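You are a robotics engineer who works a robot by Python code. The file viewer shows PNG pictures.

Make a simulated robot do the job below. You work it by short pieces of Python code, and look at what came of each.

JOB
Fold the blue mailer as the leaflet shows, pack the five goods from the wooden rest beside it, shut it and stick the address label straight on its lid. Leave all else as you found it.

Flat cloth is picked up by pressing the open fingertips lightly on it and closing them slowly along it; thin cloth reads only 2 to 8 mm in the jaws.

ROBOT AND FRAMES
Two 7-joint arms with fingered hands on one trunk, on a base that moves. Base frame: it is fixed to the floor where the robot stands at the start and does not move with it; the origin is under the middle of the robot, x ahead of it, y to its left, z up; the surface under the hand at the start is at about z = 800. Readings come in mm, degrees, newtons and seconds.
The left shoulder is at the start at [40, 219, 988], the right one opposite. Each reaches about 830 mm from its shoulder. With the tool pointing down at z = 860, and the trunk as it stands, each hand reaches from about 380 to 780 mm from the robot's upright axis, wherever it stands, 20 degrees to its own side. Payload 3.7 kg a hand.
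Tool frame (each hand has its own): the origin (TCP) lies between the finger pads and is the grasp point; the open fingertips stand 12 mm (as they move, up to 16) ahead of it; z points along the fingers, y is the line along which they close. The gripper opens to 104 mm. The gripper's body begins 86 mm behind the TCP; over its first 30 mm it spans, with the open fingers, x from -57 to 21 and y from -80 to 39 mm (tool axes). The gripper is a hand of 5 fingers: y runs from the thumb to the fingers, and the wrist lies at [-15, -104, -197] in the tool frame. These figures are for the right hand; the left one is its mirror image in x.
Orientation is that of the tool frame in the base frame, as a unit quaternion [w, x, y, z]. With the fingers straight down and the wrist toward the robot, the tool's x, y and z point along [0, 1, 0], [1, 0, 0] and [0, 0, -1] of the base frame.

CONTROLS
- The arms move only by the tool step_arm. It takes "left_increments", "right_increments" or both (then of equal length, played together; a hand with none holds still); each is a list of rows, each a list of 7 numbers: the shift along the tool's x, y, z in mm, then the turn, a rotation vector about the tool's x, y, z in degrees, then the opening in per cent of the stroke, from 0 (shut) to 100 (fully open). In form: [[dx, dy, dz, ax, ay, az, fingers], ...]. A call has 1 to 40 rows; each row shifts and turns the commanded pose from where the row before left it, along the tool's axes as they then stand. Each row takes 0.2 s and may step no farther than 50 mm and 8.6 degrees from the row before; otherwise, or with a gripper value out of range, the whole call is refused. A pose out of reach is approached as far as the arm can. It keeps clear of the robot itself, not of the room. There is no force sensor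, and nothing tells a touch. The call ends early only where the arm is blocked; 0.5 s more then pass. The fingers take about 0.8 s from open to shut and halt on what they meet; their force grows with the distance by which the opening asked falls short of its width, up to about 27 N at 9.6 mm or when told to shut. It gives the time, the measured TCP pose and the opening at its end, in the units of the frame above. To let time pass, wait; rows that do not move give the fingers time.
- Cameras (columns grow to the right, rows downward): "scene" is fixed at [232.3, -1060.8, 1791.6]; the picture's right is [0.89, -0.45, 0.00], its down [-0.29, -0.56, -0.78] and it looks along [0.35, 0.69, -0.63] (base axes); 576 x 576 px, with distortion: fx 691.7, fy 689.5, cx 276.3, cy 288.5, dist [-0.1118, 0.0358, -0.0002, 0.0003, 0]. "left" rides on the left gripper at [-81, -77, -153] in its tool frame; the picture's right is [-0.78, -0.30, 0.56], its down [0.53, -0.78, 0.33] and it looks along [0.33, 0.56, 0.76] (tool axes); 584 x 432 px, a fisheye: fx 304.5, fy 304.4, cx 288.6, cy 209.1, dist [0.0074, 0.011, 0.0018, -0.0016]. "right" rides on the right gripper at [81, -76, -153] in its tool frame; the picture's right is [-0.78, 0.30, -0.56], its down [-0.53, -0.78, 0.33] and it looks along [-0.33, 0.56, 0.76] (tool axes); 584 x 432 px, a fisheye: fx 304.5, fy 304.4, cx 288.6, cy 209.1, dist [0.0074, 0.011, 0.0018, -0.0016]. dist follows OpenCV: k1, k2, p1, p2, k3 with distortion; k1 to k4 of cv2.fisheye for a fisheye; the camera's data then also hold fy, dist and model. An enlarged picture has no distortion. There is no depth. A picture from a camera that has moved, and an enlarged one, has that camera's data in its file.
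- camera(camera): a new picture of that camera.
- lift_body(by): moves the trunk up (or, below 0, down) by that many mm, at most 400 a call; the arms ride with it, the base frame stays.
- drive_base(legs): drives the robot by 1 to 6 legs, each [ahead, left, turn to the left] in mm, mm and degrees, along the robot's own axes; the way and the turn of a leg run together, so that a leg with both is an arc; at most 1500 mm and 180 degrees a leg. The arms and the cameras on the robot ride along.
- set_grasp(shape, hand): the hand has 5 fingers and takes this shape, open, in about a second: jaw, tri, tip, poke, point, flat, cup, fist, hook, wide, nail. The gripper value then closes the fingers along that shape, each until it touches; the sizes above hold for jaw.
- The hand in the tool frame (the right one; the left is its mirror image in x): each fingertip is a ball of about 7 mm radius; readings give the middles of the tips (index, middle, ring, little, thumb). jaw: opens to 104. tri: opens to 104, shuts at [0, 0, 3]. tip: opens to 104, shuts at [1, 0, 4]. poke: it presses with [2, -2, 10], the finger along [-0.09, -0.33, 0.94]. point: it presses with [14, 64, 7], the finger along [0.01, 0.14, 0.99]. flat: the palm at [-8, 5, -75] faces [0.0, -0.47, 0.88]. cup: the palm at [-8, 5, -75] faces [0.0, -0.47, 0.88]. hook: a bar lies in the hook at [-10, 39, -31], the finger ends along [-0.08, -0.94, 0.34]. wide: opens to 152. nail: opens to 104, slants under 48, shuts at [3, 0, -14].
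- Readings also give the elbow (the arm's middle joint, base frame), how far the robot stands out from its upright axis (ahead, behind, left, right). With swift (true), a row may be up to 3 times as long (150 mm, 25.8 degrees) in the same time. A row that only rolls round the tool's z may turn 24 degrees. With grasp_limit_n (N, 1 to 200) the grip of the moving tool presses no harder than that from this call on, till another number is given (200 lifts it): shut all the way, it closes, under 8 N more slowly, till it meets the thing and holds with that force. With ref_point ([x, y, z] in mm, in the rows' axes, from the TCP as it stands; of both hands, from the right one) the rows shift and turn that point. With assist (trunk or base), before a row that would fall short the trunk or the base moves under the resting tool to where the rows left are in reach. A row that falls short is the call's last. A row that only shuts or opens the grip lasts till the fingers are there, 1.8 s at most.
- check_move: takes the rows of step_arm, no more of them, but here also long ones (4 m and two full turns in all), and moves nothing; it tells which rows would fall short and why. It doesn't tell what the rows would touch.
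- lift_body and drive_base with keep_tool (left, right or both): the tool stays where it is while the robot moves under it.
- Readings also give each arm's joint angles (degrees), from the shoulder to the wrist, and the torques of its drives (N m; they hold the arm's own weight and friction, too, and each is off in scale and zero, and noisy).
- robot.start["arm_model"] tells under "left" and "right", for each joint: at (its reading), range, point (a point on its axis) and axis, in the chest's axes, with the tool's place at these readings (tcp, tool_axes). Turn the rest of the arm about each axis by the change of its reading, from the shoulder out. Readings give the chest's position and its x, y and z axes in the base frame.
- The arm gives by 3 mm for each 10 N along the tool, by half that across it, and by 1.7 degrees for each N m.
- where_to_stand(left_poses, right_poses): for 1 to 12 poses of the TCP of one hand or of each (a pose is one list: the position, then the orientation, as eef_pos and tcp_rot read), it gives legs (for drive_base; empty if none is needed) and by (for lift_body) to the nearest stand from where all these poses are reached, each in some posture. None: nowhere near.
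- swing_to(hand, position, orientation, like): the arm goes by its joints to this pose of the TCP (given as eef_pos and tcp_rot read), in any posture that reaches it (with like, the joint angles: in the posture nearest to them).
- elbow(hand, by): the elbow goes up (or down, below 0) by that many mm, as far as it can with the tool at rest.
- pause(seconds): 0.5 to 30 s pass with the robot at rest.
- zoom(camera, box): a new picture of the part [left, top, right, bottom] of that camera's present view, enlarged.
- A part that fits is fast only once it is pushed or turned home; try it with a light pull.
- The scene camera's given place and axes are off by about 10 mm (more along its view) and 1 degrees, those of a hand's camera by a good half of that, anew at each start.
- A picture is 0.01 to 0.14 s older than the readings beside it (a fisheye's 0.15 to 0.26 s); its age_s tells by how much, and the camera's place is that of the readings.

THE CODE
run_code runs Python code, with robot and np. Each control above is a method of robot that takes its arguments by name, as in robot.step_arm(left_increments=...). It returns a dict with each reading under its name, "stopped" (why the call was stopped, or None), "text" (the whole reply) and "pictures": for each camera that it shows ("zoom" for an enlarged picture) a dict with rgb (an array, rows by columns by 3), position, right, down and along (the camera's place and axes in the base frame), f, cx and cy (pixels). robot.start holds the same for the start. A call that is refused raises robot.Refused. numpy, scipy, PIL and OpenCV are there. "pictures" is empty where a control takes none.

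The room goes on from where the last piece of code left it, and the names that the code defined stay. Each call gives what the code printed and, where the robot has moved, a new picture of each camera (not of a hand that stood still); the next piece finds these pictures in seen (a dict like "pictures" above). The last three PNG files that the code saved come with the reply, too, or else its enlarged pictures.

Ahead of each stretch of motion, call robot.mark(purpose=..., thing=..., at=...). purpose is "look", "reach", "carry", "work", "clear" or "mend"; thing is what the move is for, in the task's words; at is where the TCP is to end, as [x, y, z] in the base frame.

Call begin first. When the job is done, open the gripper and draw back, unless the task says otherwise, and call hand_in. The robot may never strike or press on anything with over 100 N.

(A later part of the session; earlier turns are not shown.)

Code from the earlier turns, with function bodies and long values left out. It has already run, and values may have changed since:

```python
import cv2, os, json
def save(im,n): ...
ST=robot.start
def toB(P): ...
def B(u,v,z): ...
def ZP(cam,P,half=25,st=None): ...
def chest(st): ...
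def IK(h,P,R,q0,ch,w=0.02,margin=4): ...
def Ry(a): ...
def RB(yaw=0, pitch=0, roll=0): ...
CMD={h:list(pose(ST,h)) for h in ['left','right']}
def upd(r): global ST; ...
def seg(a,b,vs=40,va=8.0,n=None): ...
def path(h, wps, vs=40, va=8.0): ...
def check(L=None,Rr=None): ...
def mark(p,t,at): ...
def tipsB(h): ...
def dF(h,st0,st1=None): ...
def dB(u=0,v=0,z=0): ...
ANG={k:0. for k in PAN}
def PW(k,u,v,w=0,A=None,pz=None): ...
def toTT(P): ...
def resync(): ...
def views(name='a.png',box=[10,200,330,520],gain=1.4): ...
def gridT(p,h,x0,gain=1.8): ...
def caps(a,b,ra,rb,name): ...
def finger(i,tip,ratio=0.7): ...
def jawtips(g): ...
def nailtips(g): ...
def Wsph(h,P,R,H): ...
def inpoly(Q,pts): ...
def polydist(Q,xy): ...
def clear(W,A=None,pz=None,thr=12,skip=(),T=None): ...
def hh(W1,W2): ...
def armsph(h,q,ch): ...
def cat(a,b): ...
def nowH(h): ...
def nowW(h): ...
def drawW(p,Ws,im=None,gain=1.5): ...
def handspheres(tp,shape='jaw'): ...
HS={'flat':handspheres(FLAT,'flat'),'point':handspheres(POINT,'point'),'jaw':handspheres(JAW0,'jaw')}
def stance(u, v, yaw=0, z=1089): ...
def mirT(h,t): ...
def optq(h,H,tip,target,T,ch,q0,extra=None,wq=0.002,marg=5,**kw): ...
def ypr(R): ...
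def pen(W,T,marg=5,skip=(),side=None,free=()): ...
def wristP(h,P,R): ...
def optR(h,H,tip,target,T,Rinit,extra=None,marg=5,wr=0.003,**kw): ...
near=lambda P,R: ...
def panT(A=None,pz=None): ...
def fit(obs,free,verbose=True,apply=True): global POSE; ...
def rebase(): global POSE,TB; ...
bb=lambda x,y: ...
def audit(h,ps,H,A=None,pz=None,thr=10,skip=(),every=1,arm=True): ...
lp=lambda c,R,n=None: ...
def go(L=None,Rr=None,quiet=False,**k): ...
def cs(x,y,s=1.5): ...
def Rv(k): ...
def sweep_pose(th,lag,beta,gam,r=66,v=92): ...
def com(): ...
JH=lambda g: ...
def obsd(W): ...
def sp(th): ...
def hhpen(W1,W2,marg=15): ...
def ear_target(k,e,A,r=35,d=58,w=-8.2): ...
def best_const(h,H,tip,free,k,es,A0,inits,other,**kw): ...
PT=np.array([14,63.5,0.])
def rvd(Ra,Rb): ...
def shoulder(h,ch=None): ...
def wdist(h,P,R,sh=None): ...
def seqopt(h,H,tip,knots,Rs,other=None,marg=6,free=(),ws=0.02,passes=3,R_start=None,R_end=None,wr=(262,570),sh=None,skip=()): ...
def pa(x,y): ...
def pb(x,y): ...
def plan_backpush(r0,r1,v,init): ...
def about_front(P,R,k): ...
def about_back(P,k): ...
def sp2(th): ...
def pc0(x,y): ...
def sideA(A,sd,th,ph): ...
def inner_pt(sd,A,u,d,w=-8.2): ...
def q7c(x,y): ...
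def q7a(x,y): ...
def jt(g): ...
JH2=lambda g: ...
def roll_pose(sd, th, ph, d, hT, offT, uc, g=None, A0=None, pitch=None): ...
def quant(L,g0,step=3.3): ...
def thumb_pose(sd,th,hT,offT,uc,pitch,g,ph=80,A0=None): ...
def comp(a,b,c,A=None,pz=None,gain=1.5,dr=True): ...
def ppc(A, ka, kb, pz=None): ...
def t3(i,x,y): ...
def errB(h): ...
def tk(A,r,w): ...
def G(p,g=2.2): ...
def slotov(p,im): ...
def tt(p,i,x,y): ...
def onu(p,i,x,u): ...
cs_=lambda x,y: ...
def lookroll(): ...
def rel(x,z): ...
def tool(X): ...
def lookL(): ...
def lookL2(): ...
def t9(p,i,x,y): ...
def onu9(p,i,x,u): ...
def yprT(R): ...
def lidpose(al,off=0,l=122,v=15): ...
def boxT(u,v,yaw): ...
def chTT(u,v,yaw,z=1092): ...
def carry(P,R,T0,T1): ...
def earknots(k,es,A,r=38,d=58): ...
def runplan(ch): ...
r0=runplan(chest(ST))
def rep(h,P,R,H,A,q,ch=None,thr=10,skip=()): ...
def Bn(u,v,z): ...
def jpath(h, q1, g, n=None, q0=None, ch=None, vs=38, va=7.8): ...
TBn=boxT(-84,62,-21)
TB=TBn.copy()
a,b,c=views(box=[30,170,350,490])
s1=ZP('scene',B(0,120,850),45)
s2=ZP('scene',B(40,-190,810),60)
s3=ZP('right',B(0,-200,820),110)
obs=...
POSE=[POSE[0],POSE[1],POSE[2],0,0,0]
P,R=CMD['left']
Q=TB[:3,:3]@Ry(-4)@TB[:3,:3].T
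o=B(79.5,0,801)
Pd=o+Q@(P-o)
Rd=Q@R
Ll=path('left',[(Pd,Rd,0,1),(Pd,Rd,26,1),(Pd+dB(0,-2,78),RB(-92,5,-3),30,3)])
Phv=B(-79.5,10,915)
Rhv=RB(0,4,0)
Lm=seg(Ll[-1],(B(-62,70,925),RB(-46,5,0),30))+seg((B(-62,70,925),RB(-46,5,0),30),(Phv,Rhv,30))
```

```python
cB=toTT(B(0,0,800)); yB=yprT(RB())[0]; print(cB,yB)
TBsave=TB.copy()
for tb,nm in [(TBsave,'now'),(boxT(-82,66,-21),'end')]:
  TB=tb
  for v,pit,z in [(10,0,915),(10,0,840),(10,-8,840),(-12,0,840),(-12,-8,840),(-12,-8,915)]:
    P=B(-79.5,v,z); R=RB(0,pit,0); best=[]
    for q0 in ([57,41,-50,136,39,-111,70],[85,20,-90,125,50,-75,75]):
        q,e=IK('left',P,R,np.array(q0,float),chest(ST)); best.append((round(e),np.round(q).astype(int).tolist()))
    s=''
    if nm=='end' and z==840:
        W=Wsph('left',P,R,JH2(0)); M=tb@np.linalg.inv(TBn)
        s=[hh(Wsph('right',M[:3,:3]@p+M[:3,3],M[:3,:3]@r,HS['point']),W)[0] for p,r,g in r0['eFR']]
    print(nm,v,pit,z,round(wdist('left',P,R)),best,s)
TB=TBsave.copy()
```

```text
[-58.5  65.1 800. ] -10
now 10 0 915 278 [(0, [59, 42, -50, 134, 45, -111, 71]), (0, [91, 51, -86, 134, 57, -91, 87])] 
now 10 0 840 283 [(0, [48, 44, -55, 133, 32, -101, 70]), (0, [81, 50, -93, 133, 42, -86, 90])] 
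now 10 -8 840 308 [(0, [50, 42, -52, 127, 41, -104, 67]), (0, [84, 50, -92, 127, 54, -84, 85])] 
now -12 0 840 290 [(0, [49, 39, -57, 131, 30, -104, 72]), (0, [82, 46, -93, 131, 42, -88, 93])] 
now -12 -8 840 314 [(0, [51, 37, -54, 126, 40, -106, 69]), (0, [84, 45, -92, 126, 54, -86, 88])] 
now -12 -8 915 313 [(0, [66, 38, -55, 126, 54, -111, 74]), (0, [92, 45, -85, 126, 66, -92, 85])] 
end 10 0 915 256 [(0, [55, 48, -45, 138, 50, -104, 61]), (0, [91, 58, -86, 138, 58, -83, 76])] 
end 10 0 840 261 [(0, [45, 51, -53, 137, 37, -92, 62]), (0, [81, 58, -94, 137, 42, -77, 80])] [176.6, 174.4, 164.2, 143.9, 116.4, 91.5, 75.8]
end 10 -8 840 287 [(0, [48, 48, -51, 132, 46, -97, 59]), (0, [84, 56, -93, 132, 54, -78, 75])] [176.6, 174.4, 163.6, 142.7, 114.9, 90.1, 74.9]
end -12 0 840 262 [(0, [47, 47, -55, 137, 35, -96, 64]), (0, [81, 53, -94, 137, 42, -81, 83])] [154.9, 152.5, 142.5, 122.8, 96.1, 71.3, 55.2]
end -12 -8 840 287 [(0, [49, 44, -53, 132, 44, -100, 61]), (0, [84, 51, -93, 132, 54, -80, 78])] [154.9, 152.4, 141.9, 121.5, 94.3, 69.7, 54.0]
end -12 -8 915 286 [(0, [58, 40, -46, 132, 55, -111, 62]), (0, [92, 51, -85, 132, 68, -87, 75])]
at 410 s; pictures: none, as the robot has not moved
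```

```python
Phv=B(-79.5,6,908); Rhv=RB(0,-5,0); mid=(B(-60,70,922),RB(-46,2,0),30)
Lm=seg(Ll[-1],mid)+seg(mid,(Phv,Rhv,30))
check(L=Ll+Lm)
mark('clear','mailer left wall',Ll[-1][0]); go(L=Ll,grasp_limit_n=200,quiet=True)
mark('reach','mailer front wall',Phv); go(L=Lm)
a,b,c=views(box=[30,170,350,490])
```

```text
every row is in reach
left fingertips at the last pose, as now bent (base frame): [[399.0, 38.0, 903.0], [397.0, 55.0, 904.0], [395.0, 72.0, 907.0], [399.0, 86.0, 919.0], [378.0, 44.0, 907.0]]
left B [-76.9   4.2 908.2] err [ 2.6 -1.8  0.2] rot [ 0.3 -0.3  0.3] gap 33.1 q [58, 39, -49, 130, 47, -113, 69]
at 416 s; pictures: scene, left, a.png
```

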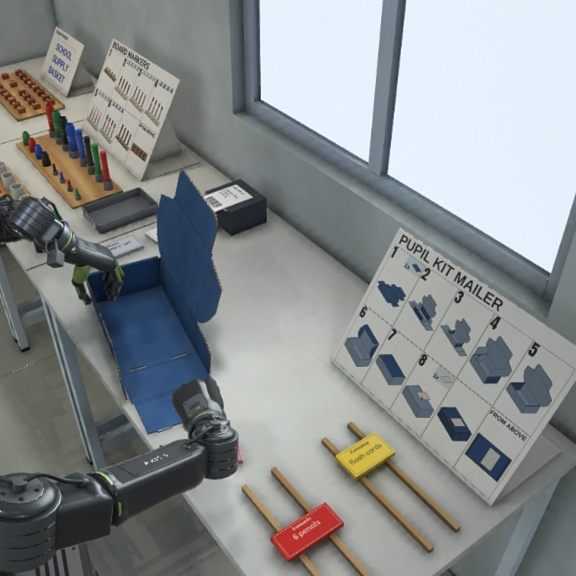

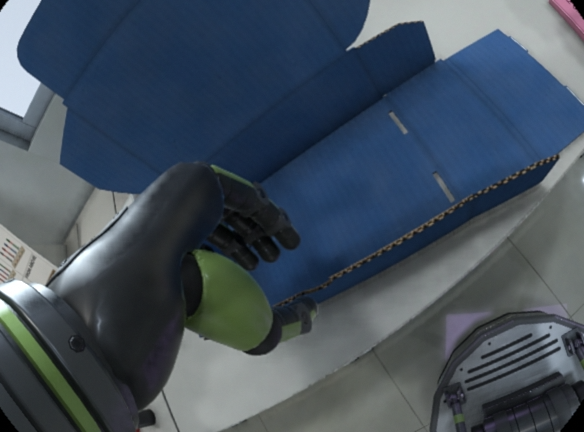

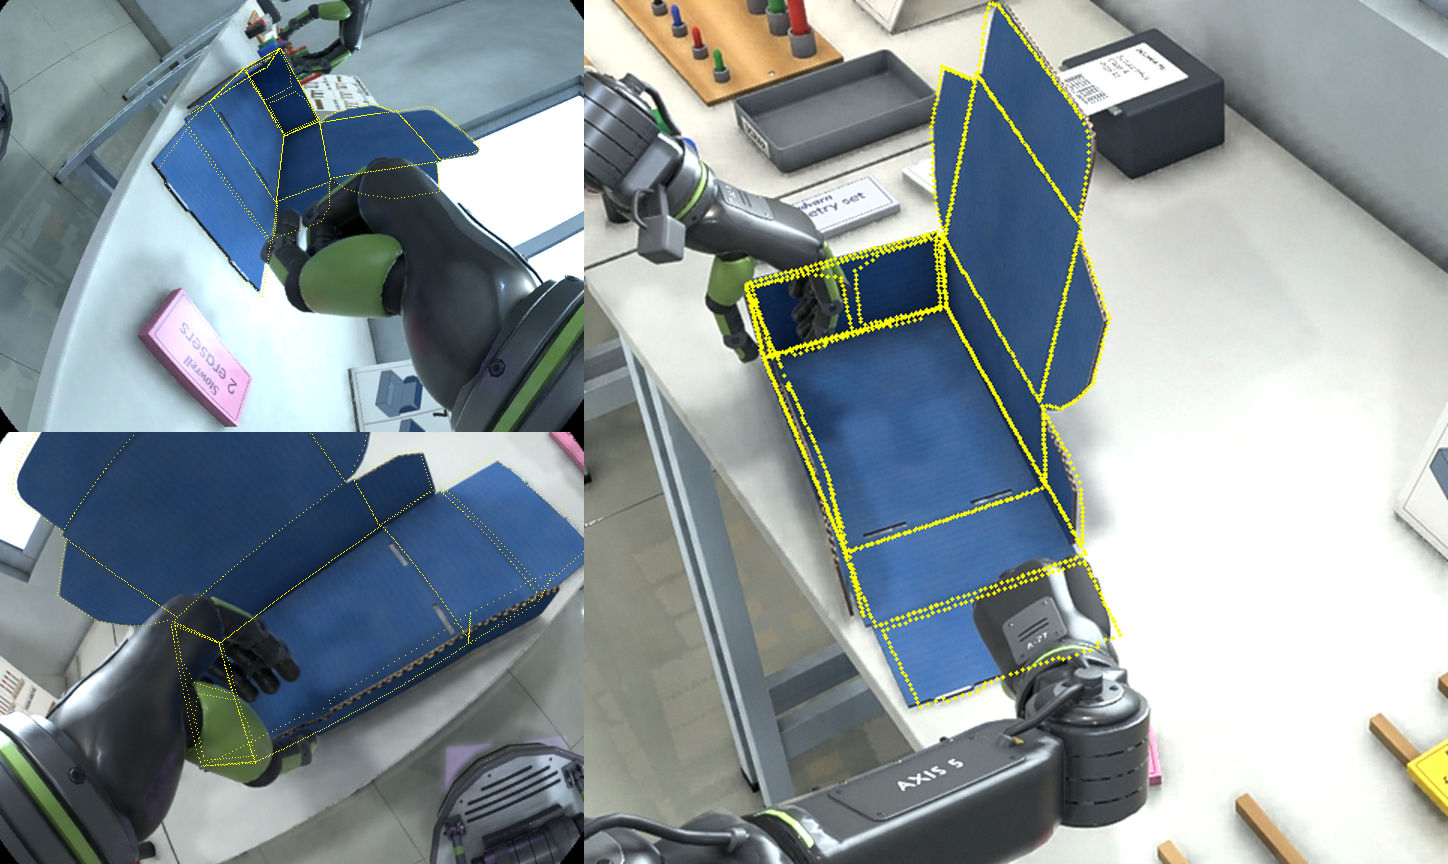

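```python
ANG.update(front=86,eFR=-6,back=86)
Pp=B(-82,6,841); mark('reach','mailer front wall',Pp)
go(L=path('left',[(Pp,Rhv,22,3),(Pp,Rhv,0,1)]))
T1=boxT(-84,62,-22.5); Lc=[]
for t in np.linspace(0,1,6)[1:]:
    T=boxT(cB[0]+(-84-cB[0])*t,cB[1]+(62-cB[1])*t,-10.2+(-22.5+10.2)*t); Lc.append((*carry(Pp,Rhv,TB,T),0))
Lc.append((Lc[-1][0]+[0,0,-3],Lc[-1][1],0))
mark('carry','mailer: turn it for the right end',Lc[-1][0]); go(L=Lc)
TB=boxT(-84,62,-21)
upd(robot.set_grasp(shape='point',hand='right'))
a,b,c=views(box=[30,170,350,490])
```

```text
left B [-82.1   4.3 841.9] err [-0.1 -1.7  0.9] rot [ 0.2 -0.2  0. ] gap 1.4 q [56, 44, -61, 130, 40, -101, 74]
left B [-101.7   15.3  839.6] err [ 1.6 -0.6  1.6] rot [-0.  -0.3  0.2] gap 0.6 q [54, 51, -60, 135, 44, -92, 64]
at 421 s; pictures: scene, right, left, a.png
```

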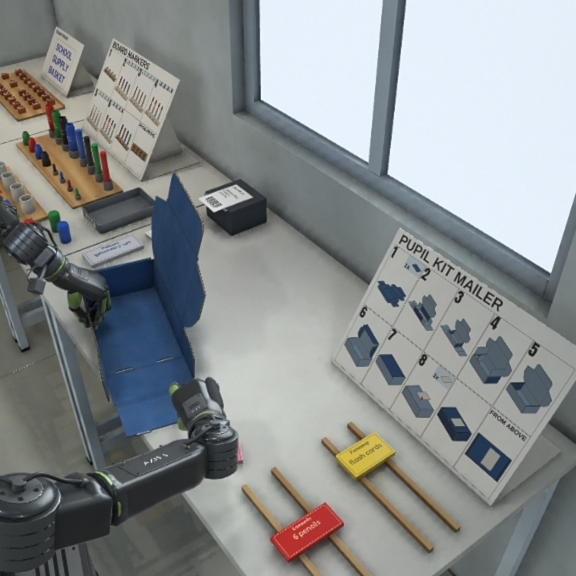

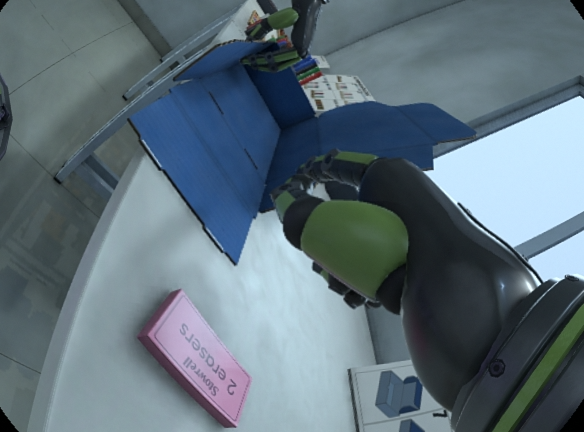

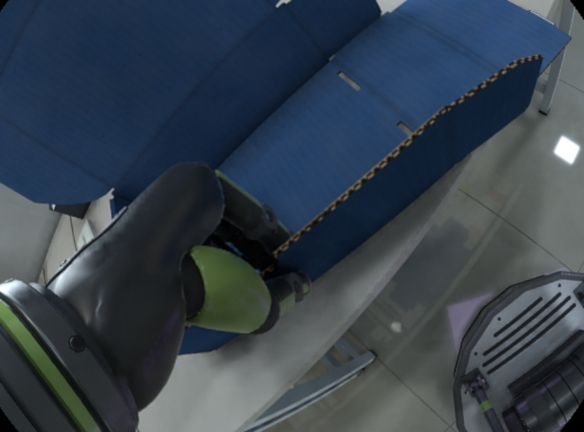

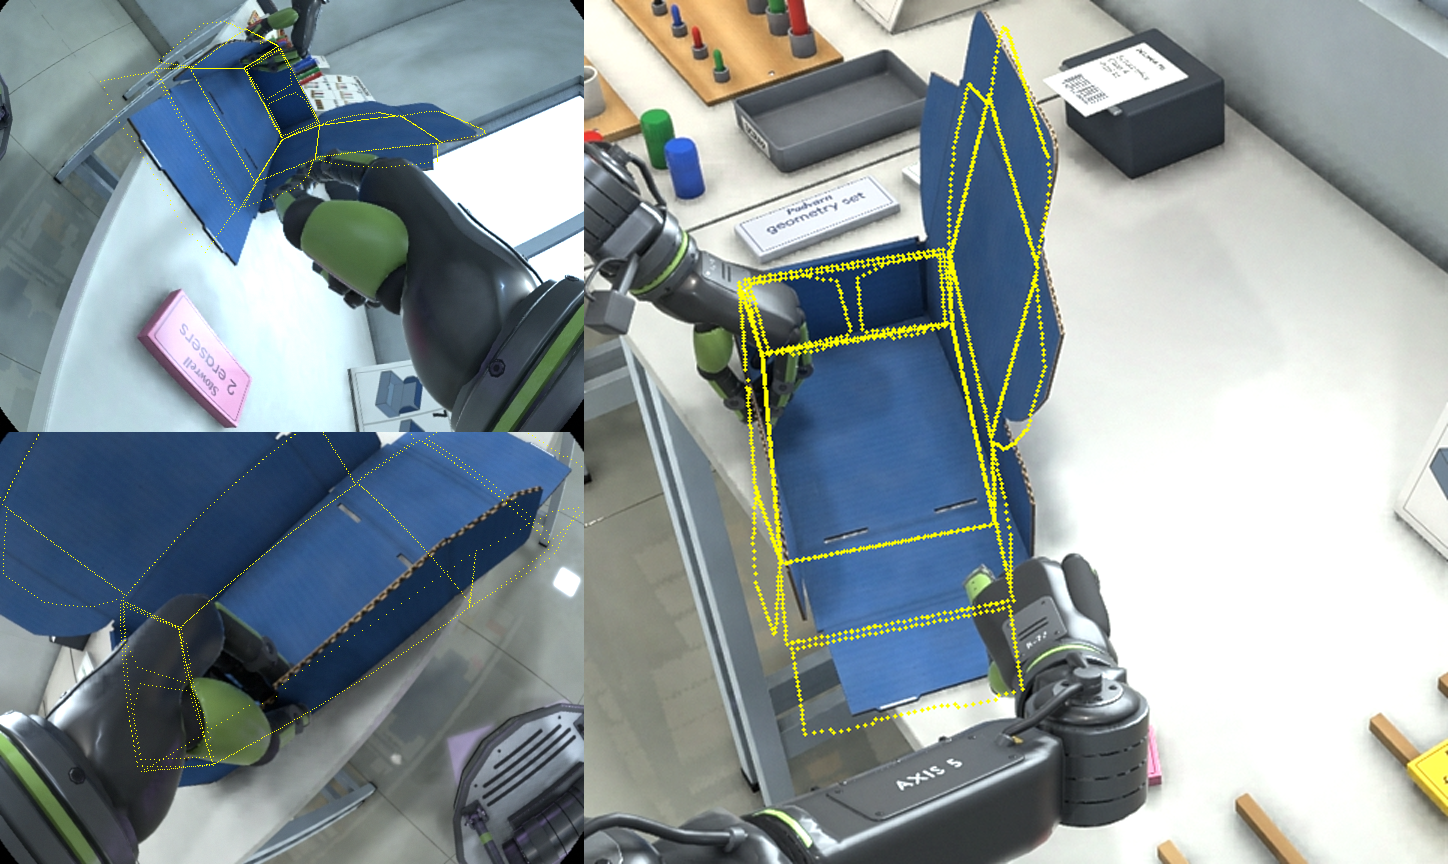

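```python
s1=ZP('scene',B(0,120,850),45); s2=ZP('scene',B(10,-190,810),60); s3=ZP('right',B(0,-200,820),110)
save(np.hstack([cv2.resize(G(x,1.8),(640,640)) for x in (s1,s2,s3)]),'b.png'); print(tipsB('left'))
```

```text
[[-75.4   0.8 834.6]
 [-76.4  20.3 837.6]
 [-76.9  34.6 840.3]
 [-77.5  49.3 852.9]
 [-87.1   7.4 838. ]]
at 421 s; pictures: b.png
```

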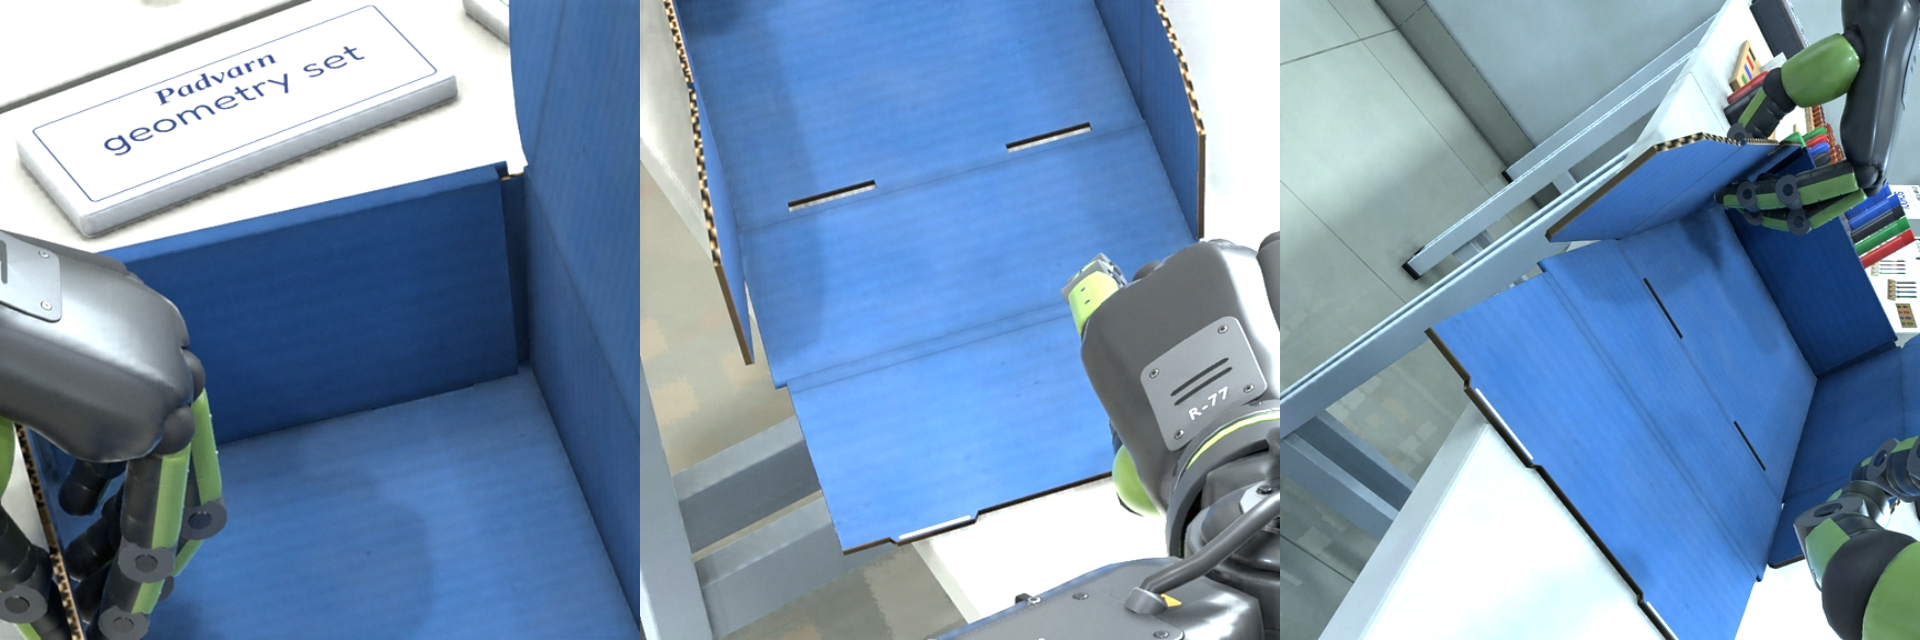

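```python
obs=[(s1,tt(s1,0,517,373),'floor',(73.6,115.3,2)),(s1,tt(s1,0,505,161),'sL',(77,202.5,-1)),(s1,tt(s1,0,524,172),'back',(157,120.5,0)),
(s2,tt(s2,1,789,207),'floor',(-58.2,-117.6,1)),(s2,tt(s2,1,1090,126),'floor',(58.2,-117.6,1)),(s2,tt(s2,1,844,550),'iR',(-73.6,-285.5,1)),(s2,tt(s2,1,776,388),'oR',(-80.5,-202.5,1)),
(s3,tt(s3,2,1429,329),'iR',(-73.6,-285.5,1)),(s3,tt(s3,2,1645,279),'floor',(-58.2,-117.6,1)),(s3,tt(s3,2,1764,470),'floor',(58.2,-117.6,1)),(s3,tt(s3,2,1540,261),'oR',(-80.5,-202.5,1)),(a,[236,263],'iR',(73.6,-285.5,1)),
(s2,tt(s2,1,1202,130),'eBR',(140,-196,0)),(s2,tt(s2,1,717,263),'eFR',(-140,-196,0)),(s2,tt(s2,1,749,361),'eFR',(-82,-192,0)),(s3,tt(s3,2,1658,146),'eFR',(-140,-196,0)),(s3,tt(s3,2,1549,239),'eFR',(-82,-192,0)),(b,[542,489-432],'eFR',(-140,-196,0)),
(c,cs_(932,73),'fL',(282.5,182,0)),(c,cs_(1062,330),'fR',(282.5,-182,0))]
A_,pz_=fit(obs,['u','v','yaw','eBR','eFR','front','back','lid'],apply=True); rebase()
print(toTT(B(0,0,800)),yprT(RB()),toTT(B(-73,-285,800)),tipsB('right')[0])
```

```text
{'u': -0.8, 'v': 14.5, 'yaw': 6.7, 'eBR': -1.0, 'eFR': -6.5, 'front': 86.9, 'back': 86.7, 'lid': -12.9} res [1.9 2.1 1.6 1.4 0.9 0.6 2.3 1.1 1.7 1.6 1.1 1.3 1.1 0.4 1.3 1.7 2.6 2.4 2.2 2.5]
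[-79.5  75.8 800. ] [-14, 0, 0] [-220.6 -182.4  800. ] [  27.7 -276.4  886.9]
at 421 s; pictures: none, as the robot has not moved
```

```python
WLp=cat(nowW('left'),armsph('left',np.array(ST['left_joint angles']),chest(ST)))
def dense(ps,vs=30,va=7.5,start=None):
    out=[]; idx=[]; cur=start or ps[0]
    for i,p in enumerate(ps if start else ps[1:]):
        s=seg(cur,p,vs,va); out+=s; idx+=[i+(0 if start else 1)-1+(k+1)/len(s) for k in range(len(s))]; cur=p
    return out,idx
A=dict(ANG); T0=panT(A)
es=[0,20,45,70,95,115,132,148]
kn=[(B(75,-240,862),T0),(B(103,-212,845),T0),(B(102,-182,839),T0)]+earknots('eBR',es,A,r=36,d=58)
psB,cst=seqopt('right',HS['point'],PT,kn,[RB(105,23,-24)]*len(kn),other=WLp,marg=7,free=('indexT','index3'),passes=3,R_start=CMD['right'][1])
print(cst,[ypr(r) for p,r,g in psB])
RB_,idx=dense(psB,start=(*CMD['right'],100)); ee=np.interp(idx,np.arange(len(kn)),[0,0,0]+es)
audit('right',RB_,HS['point'],A=[dict(A,eBR=e) for e in ee],thr=7)
```

```text
[0.0, 0.0, 0.0, 46.3, 2.0, 0.0, 0.0, 0.0, 0.0, 0.0, 0.0] [[93, 23, -17], [90, 19, -8], [81, 12, 8], [63, -3, 28], [84, 14, 17], [93, 20, 1], [97, 22, -10], [98, 23, -17], [96, 25, -22], [91, 28, -26], [85, 31, -29]]
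0 ik 0 [93, 46, -116, 74, -9, 53, 59] []
1 ik 0 [92, 42, -116, 69, -8, 54, 61] []
2 ik 0 [91, 37, -116, 63, -8, 56, 63] []
3 ik 0 [91, 33, -118, 58, -8, 56, 68] []
4 ik 0 [90, 27, -119, 52, -7, 58, 73] []
5 ik 0 [92, 25, -122, 52, -7, 57, 81] []
6 ik 0 [93, 23, -125, 51, -7, 57, 88] []
7 ik 0 [94, 21, -127, 50, -7, 57, 96] []
8 ik 0 [95, 20, -129, 50, -7, 58, 103] []
9 ik 0 [96, 18, -132, 50, -6, 60, 110] []
10 ik 0 [97, 17, -134, 49, -5, 62, 117] [('eBR', 'indexT', 3.9)]
11 ik 0 [98, 16, -136, 48, -5, 64, 123] [('eBR', 'indexT', 0.4)]
12 ik 0 [97, 17, -134, 49, -5, 63, 117] [('eBR', 'indexT', 0.7)]
13 ik 0 [95, 19, -131, 50, -5, 63, 111] [('eBR', 'indexT', 0.7)]
14 ik 0 [94, 20, -129, 50, -4, 63, 104] [('eBR', 'indexT', 0.7)]
15 ik 0 [92, 21, -127, 50, -4, 64, 98] [('eBR', 'indexT', 0.8)]
16 ik 0 [92, 23, -125, 55, -5, 60, 93] [('eBR', 'indexT', 0.6)]
17 ik 0 [92, 25, -123, 59, -6, 57, 87] [('eBR', 'indexT', 0.5)]
18 ik 0 [92, 27, -121, 63, -7, 55, 81] [('eBR', 'indexT', 0.9)]
19 ik 0 [91, 29, -119, 67, -8, 51, 76] [('eBR', 'indexT', 0.6)]
20 ik 0 [91, 30, -117, 71, -9, 47, 71] [('eBR', 'indexT', 0.8)]
21 ik 0 [89, 30, -114, 75, -10, 41, 66] [('eBR', 'indexT', 0.5)]
22 ik 0 [86, 30, -111, 78, -10, 35, 61] [('eBR', 'indexT', 0.3)]
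23 ik 0 [82, 31, -107, 81, -10, 28, 56] [('eBR', 'indexT', 0.1)]
24 ik 0 [77, 32, -102, 84, -10, 19, 53] [('eBR', 'indexT', 0.0), ('fR', 'little1', 7.0)]
at 421 s; pictures: none, as the robot has not moved
```

```python
kn=[(B(72,-245,862),T0),(B(102,-212,845),T0),(B(101,-182,839),T0)]+earknots('eBR',es,A,r=36,d=58)
psB,cst=seqopt('right',HS['point'],PT,kn,[RB(100,23,-22)]*len(kn),other=WLp,marg=7,free=('indexT','index3'),passes=3,R_start=CMD['right'][1],wr=(262,592),ws=0.05)
print(cst,[ypr(r) for p,r,g in psB])
RB_,idx=dense(psB,start=(*CMD['right'],100)); ee=np.interp(idx,np.arange(len(kn)),[0,0,0]+es)
audit('right',RB_,HS['point'],A=[dict(A,eBR=e) for e in ee],thr=7); check(Rr=RB_)
```

```text
[0.0, 0.0, 0.0, 82.0, 1.8, 0.0, 0.0, 0.0, 0.0, 0.0, 0.1] [[95, 24, -19], [95, 23, -13], [94, 21, -4], [89, 18, 12], [98, 23, 2], [99, 23, -8], [99, 24, -14], [98, 24, -18], [95, 25, -22], [90, 28, -24], [84, 31, -26]]
0 ik 0 [92, 44, -115, 71, -9, 55, 59] []
1 ik 0 [90, 38, -115, 62, -8, 57, 59] []
2 ik 0 [88, 32, -115, 53, -7, 61, 62] []
3 ik 0 [86, 25, -115, 42, -6, 66, 64] []
4 ik 0 [86, 22, -116, 40, -6, 67, 69] []
5 ik 0 [85, 18, -117, 37, -6, 68, 74] []
6 ik 0 [86, 17, -119, 36, -6, 70, 79] []
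7 ik 0 [86, 16, -120, 34, -5, 72, 85] [('eBR', 'indexT', 4.4)]
8 ik 0 [86, 15, -121, 32, -5, 74, 90] [('eBR', 'indexT', 0.7)]
9 ik 0 [85, 17, -119, 35, -5, 74, 83] [('eBR', 'indexT', 0.6)]
10 ik 0 [85, 18, -118, 37, -5, 74, 76] [('eBR', 'indexT', 0.9)]
11 ik 0 [87, 23, -117, 49, -6, 66, 72] [('eBR', 'indexT', 0.6)]
12 ik 0 [88, 27, -116, 58, -8, 59, 69] [('eBR', 'indexT', 0.9)]
13 ik 0 [88, 30, -115, 69, -9, 49, 65] [('eBR', 'indexT', 0.8)]
14 ik 0 [88, 31, -114, 76, -10, 40, 64] [('eBR', 'indexT', 0.5)]
15 ik 0 [87, 31, -112, 79, -10, 33, 61] [('eBR', 'indexT', 0.3)]
16 ik 0 [83, 31, -108, 82, -9, 26, 58] [('eBR', 'indexT', 0.2)]
17 ik 0 [78, 32, -104, 84, -9, 19, 55] [('eBR', 'indexT', 0.0), ('fR', 'little1', 6.7)]
every row is in reach
right fingertips at the last pose, as now bent (base frame): [[481.0, -32.0, 843.0], [483.0, -124.0, 858.0], [494.0, -131.0, 866.0], [503.0, -136.0, 876.0], [468.0, -73.0, 845.0]]
at 421 s; pictures: scene
```

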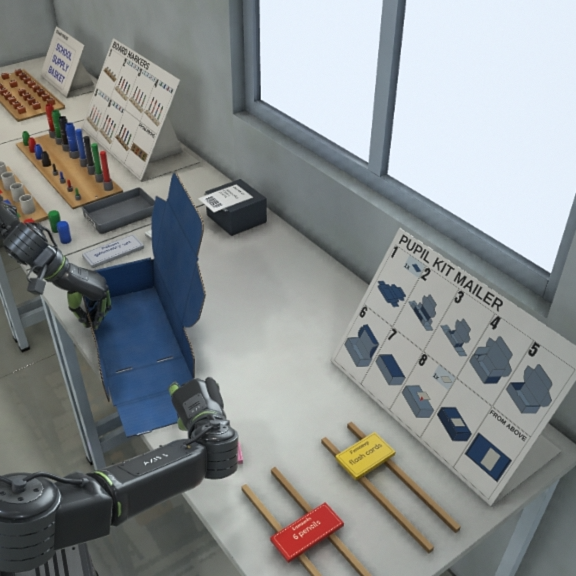

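```python
psB,cst=seqopt('right',HS['point'],PT,kn,[RB(100,23,-18)]*len(kn),other=WLp,marg=7,free=('indexT','index3','index2'),passes=3,R_start=CMD['right'][1],wr=(262,585),ws=0.08)
print(cst,[ypr(r) for p,r,g in psB])
RB_,idx=dense(psB,start=(*CMD['right'],100)); ee=np.interp(idx,np.arange(len(kn)),[0,0,0]+es)
audit('right',RB_,HS['point'],A=[dict(A,eBR=e) for e in ee],thr=7)
```

```text
[0.0, 0.0, 0.0, 3.3, 0.0, 0.0, 0.0, 0.0, 0.0, 0.0, 0.1] [[95, 24, -20], [97, 24, -19], [98, 24, -17], [99, 24, -15], [99, 24, -16], [99, 24, -17], [99, 24, -19], [97, 24, -19], [95, 26, -20], [89, 29, -22], [83, 32, -24]]
0 ik 0 [92, 46, -115, 73, -9, 54, 58] []
1 ik 0 [91, 42, -114, 67, -8, 56, 57] []
2 ik 0 [89, 37, -114, 61, -7, 59, 57] []
3 ik 0 [87, 32, -113, 53, -7, 61, 57] []
4 ik 0 [85, 26, -113, 44, -6, 65, 58] []
5 ik 0 [84, 24, -113, 43, -6, 65, 58] []
6 ik 0 [84, 22, -113, 42, -6, 64, 59] []
7 ik 0 [84, 21, -114, 41, -6, 67, 60] [('eBR', 'index2', -1.0)]
8 ik 0 [86, 27, -114, 53, -7, 60, 60] [('eBR', 'indexT', 0.9)]
9 ik 0 [88, 31, -115, 65, -8, 52, 60] [('eBR', 'indexT', 0.9)]
10 ik 0 [88, 32, -115, 73, -8, 45, 60] [('eBR', 'indexT', 0.8)]
11 ik 0 [88, 31, -114, 77, -8, 39, 61] [('eBR', 'indexT', 0.5)]
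12 ik 0 [87, 31, -113, 79, -7, 34, 61] [('eBR', 'indexT', 0.3)]
13 ik 0 [84, 31, -110, 82, -6, 26, 59] [('eBR', 'indexT', 0.2)]
14 ik 0 [79, 32, -105, 83, -5, 20, 55] [('eBR', 'indexT', 0.0), ('fR', 'little1', 6.7)]
at 421 s; pictures: none, as the robot has not moved
```

```python
Ra,_=dense(psB[:3],start=(*CMD['right'],100)); Rs_,_=dense(psB[2:],vs=14)
mark('reach','mailer right back ear',Ra[-1][0]); go(Rr=Ra,quiet=True)
st0=ST; mark('work','mailer right back ear: fold it in',Rs_[-1][0]); go(Rr=Rs_)
print(tipsB('right')[0],dF('right',st0))
ANG.update(eBR=147); a,b,c=views(box=[30,170,350,490])
```

```text
right B [  64.2 -133.5  813.8] err [ 0.3 -1.2 -0.6] rot [-0.1  0.1  0.1] gap 0.0 q [79, 32, -105, 83, -5, 20, 55]
[ 44.5 -78.  837.6] [ 0.2  3.6 -1.1]
at 426 s; pictures: scene, right, a.png
```

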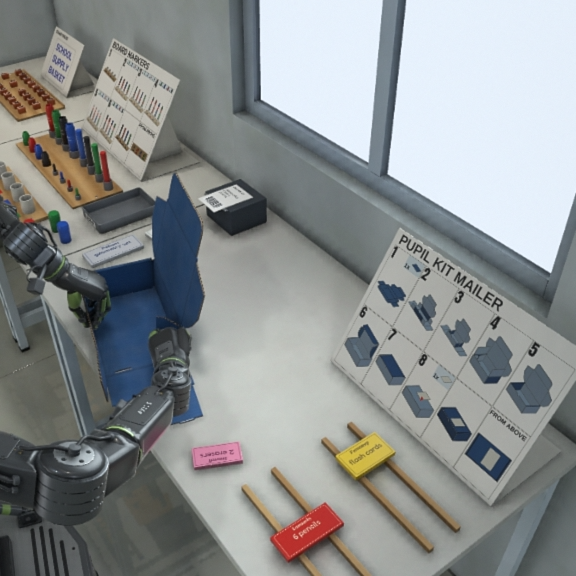

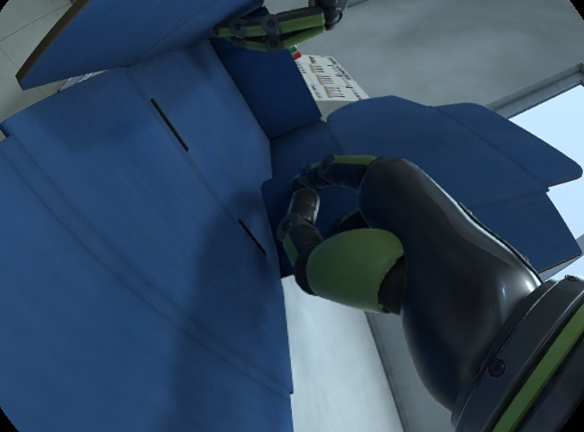

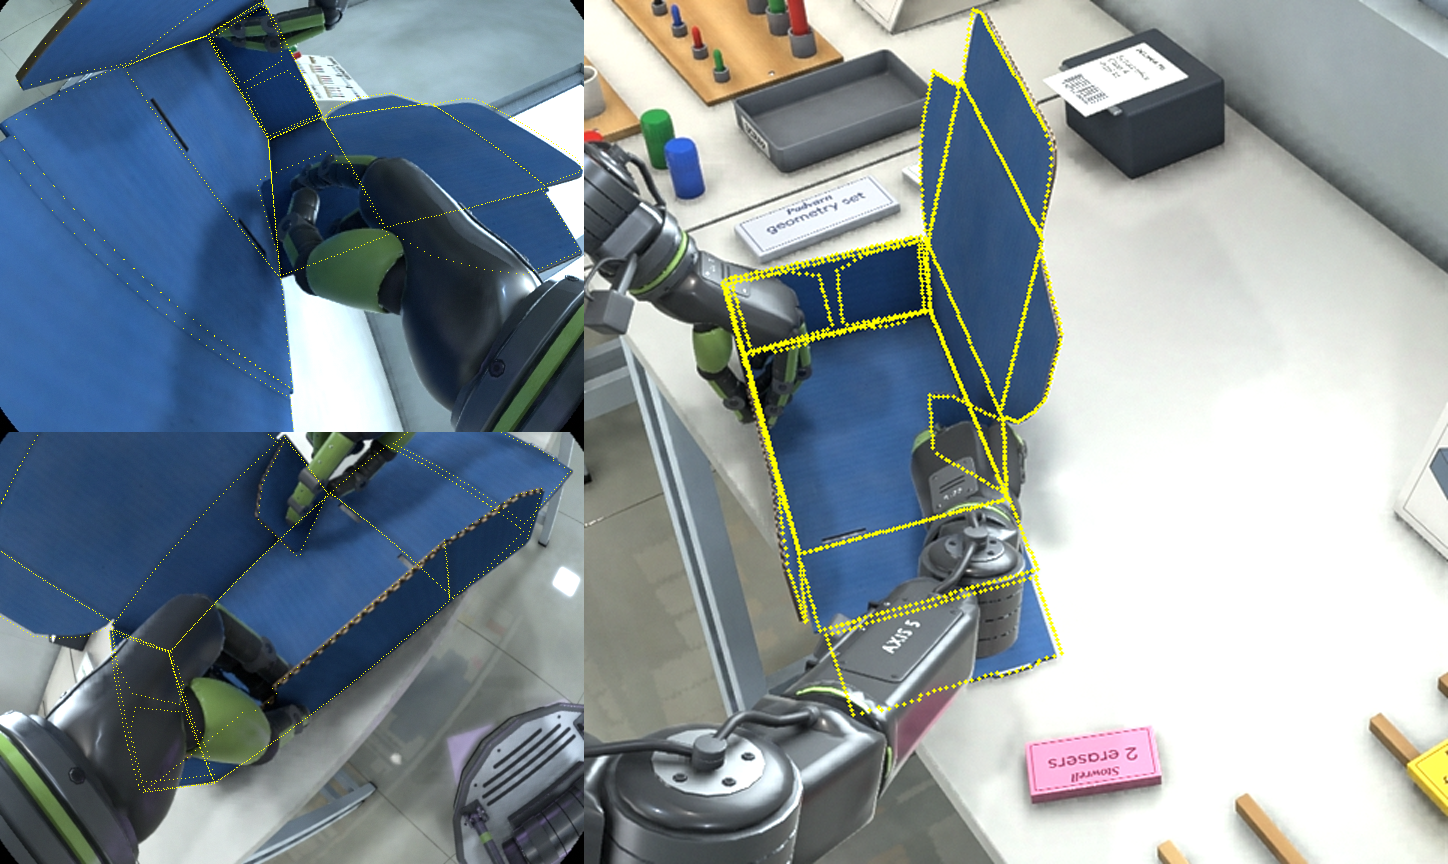

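```python
P,R=CMD['right']; go(Rr=[(P+dB(3,2,0),R,100)]); upd(robot.pause(seconds=11))
A=dict(ANG,eBR=88)
kx=earknots('eBR',[135,115,95,80],dict(ANG),r=36,d=58)
es=[-6,20,45,70,95,115,132,151]
T0=panT(A)
kn=kx+[(B(5,-185,840),T0),(B(-55,-222,842),T0),(B(-108,-215,842),T0),(B(-112,-185,839),T0)]
kn+=[(ear_target('eFR',e,A,36,58)[0],panT(dict(A,eFR=e))) for e in es]
Ri=[RB(90,28,-22)]*4+[RB(88,33,-15)]*4+[RB(88,38,-25)]*8
psF,cst=seqopt('right',HS['point'],PT,kn,Ri,other=WLp,marg=7,free=('indexT','index3','index2'),passes=3,R_start=CMD['right'][1],wr=(262,585),ws=0.08)
print(cst,[ypr(r) for p,r,g in psF])
RF_,idx=dense(psF,start=(*CMD['right'],100),vs=22); ef=np.interp(idx,np.arange(len(kn)),[-6]*8+es); eb=np.interp(idx,np.arange(-1,len(kn)),[149,135,115,95,88]+[88]*12)
audit('right',RF_,HS['point'],A=[dict(A,eFR=e,eBR=e2) for e,e2 in zip(ef,eb)],thr=7); print(min(hh(Wsph('right',p,r,HS['point']),WLp)[0] for p,r,g in RF_))
```

```text
right B [  66.5 -129.9  815.2] err [-0.4  0.4  0.8] rot [-0.1  0.1  0.2] gap 0.0 q [79, 31, -105, 82, -5, 20, 55]
[0.0, 0.0, 0.0, 0.0, 0.0, 0.0, 0.0, 0.0, 0.4, 0.0, 0.0, 0.0, 0.0, 0.0, 0.0, 0.0] [[86, 31, -23], [87, 30, -22], [88, 30, -21], [88, 31, -20], [88, 32, -18], [88, 32, -18], [88, 33, -19], [87, 34, -21], [87, 35, -23], [87, 36, -24], [88, 36, -25], [88, 37, -25], [88, 37, -25], [88, 38, -25], [89, 37, -25], [89, 37, -25]]
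0 ik 0 [81, 33, -107, 84, -5, 22, 56] [('eBR', 'indexT', 0.2)]
1 ik 0 [82, 35, -108, 85, -5, 25, 56] [('eBR', 'indexT', 0.4)]
2 ik 0 [83, 38, -109, 85, -5, 28, 57] [('eBR', 'indexT', 0.6)]
3 ik 0 [82, 38, -109, 83, -5, 32, 56] []
4 ik 0 [82, 41, -109, 84, -5, 34, 56] []
5 ik 0 [82, 44, -109, 85, -5, 35, 55] []
6 ik 0 [82, 46, -109, 86, -5, 37, 55] []
7 ik 0 [82, 49, -109, 90, -5, 36, 54] []
8 ik 0 [82, 52, -110, 93, -6, 36, 54] []
9 ik 0 [82, 55, -110, 96, -6, 36, 53] []
10 ik 0 [82, 58, -111, 99, -7, 36, 53] []
11 ik 0 [81, 60, -111, 103, -7, 33, 52] []
12 ik 0 [81, 62, -111, 107, -8, 31, 51] []
13 ik 0 [80, 64, -111, 111, -8, 29, 50] []
14 ik 0 [78, 63, -110, 112, -7, 26, 47] []
15 ik 0 [75, 61, -108, 113, -6, 24, 45] []
16 ik 0 [73, 59, -105, 110, -5, 24, 42] [('eFR', 'indexT', -0.4)]
17 ik 0 [73, 57, -104, 107, -5, 26, 42] [('eFR', 'indexT', -0.5)]
18 ik 0 [73, 56, -104, 104, -5, 28, 42] [('eFR', 'indexT', -0.2)]
19 ik 0 [74, 53, -104, 101, -4, 29, 43] [('eFR', 'indexT', -0.2)]
20 ik 0 [74, 51, -103, 98, -4, 31, 43] [('eFR', 'indexT', 0.1)]
21 ik 0 [74, 49, -103, 96, -4, 31, 44] [('eFR', 'indexT', 0.1)]
22 ik 0 [74, 47, -103, 94, -3, 31, 44] [('eFR', 'indexT', 0.4)]
23 ik 0 [74, 45, -102, 93, -3, 30, 44] [('eFR', 'indexT', 0.3)]
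24 ik 0 [74, 43, -102, 92, -3, 29, 44] [('eFR', 'indexT', 0.7)]
25 ik 0 [73, 40, -102, 92, -3, 26, 44] [('eFR', 'indexT', 0.8)]
26 ik 0 [73, 39, -102, 94, -3, 24, 44] [('eFR', 'indexT', 0.9)]
27 ik 0 [73, 38, -102, 97, -3, 20, 44] [('eFR', 'indexT', 0.9)]
56.6
at 438 s; pictures: scene
```

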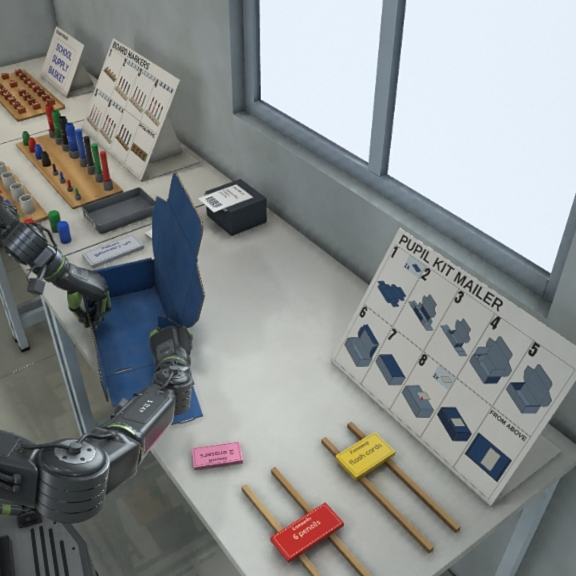

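```python
mark('reach','mailer right front ear',RF_[15][0]); go(Rr=RF_[:16])
ANG.update(eBR=88); a,b,c=views(box=[30,170,350,490])
```

```text
right B [ -86.6 -239.5  810.5] err [ 1.8 -1.  -0.1] rot [-0.2  0.1 -0.1] gap 96.0 q [75, 61, -108, 113, -6, 24, 45]
at 442 s; pictures: scene, right, a.png
```

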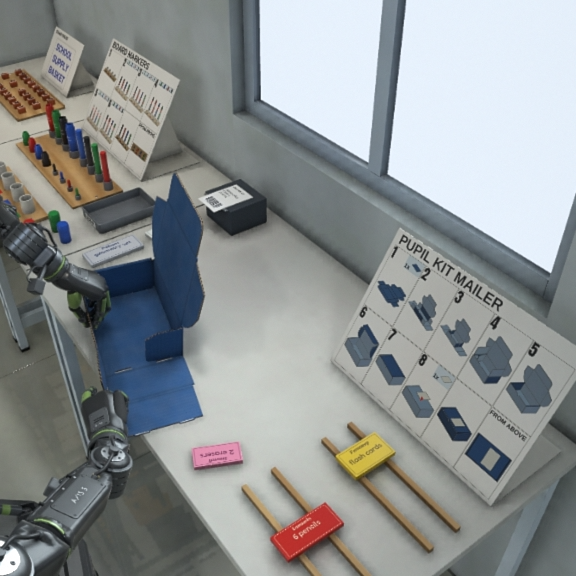

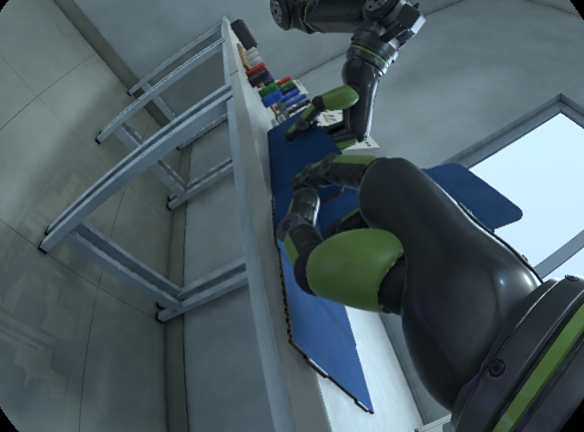

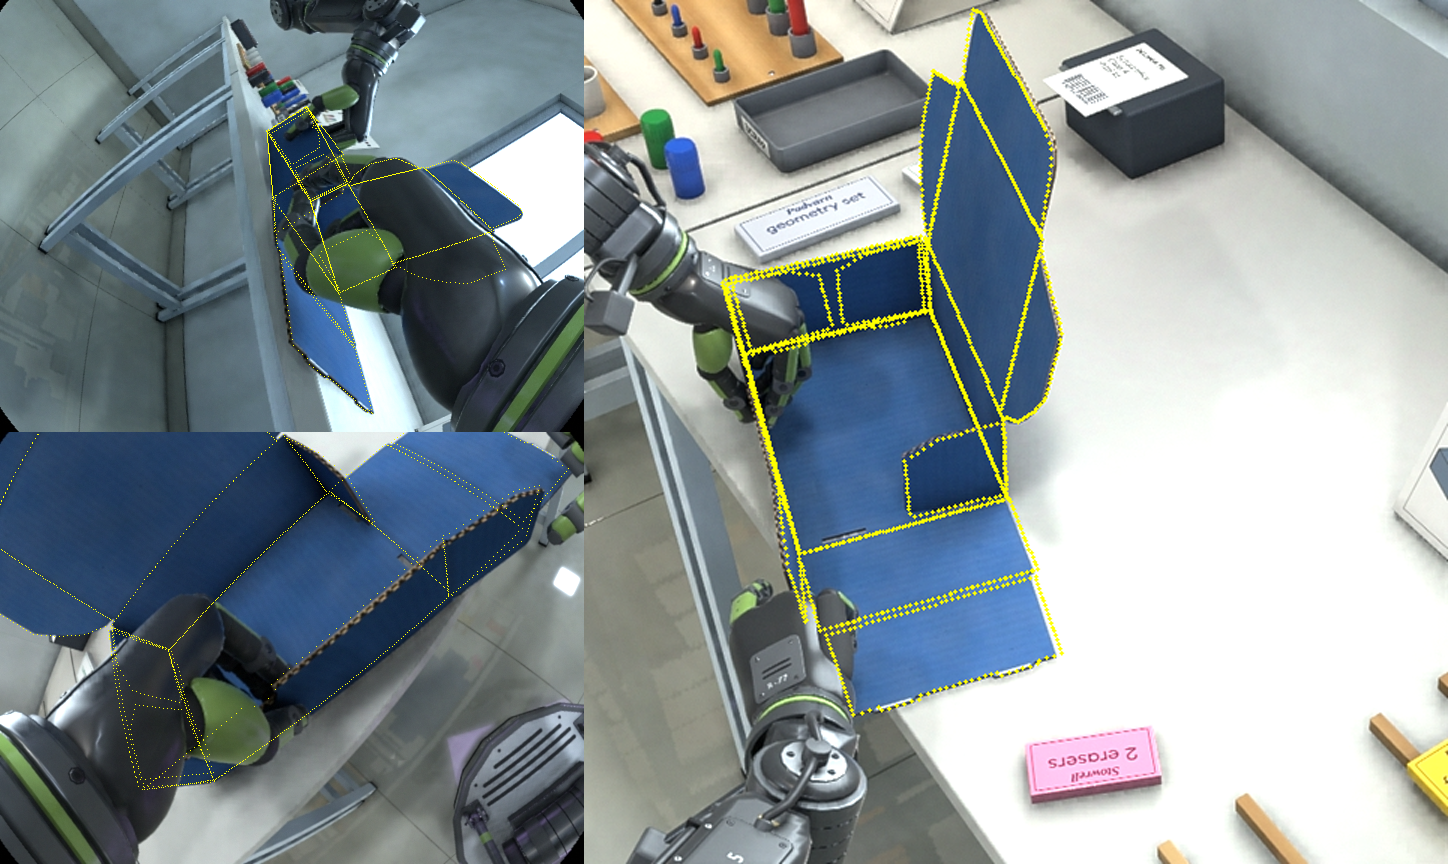

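```python
mark('work','mailer right front ear: fold it in',RF_[-1][0]); st0=ST; go(Rr=RF_[16:])
print(tipsB('right')[0],dF('right',st0))
ANG.update(eFR=150); a,b,c=views(box=[30,170,350,490])
```

```text
right B [ -17.8 -127.1  810.8] err [ 0.9 -1.8  0.2] rot [ 0.2 -0.3 -0.2] gap 0.0 q [73, 39, -102, 97, -2, 20, 43]
[-43.8 -76.  839.5] [ 0.2 -0.6  2.8]
at 444 s; pictures: scene, right, a.png
```

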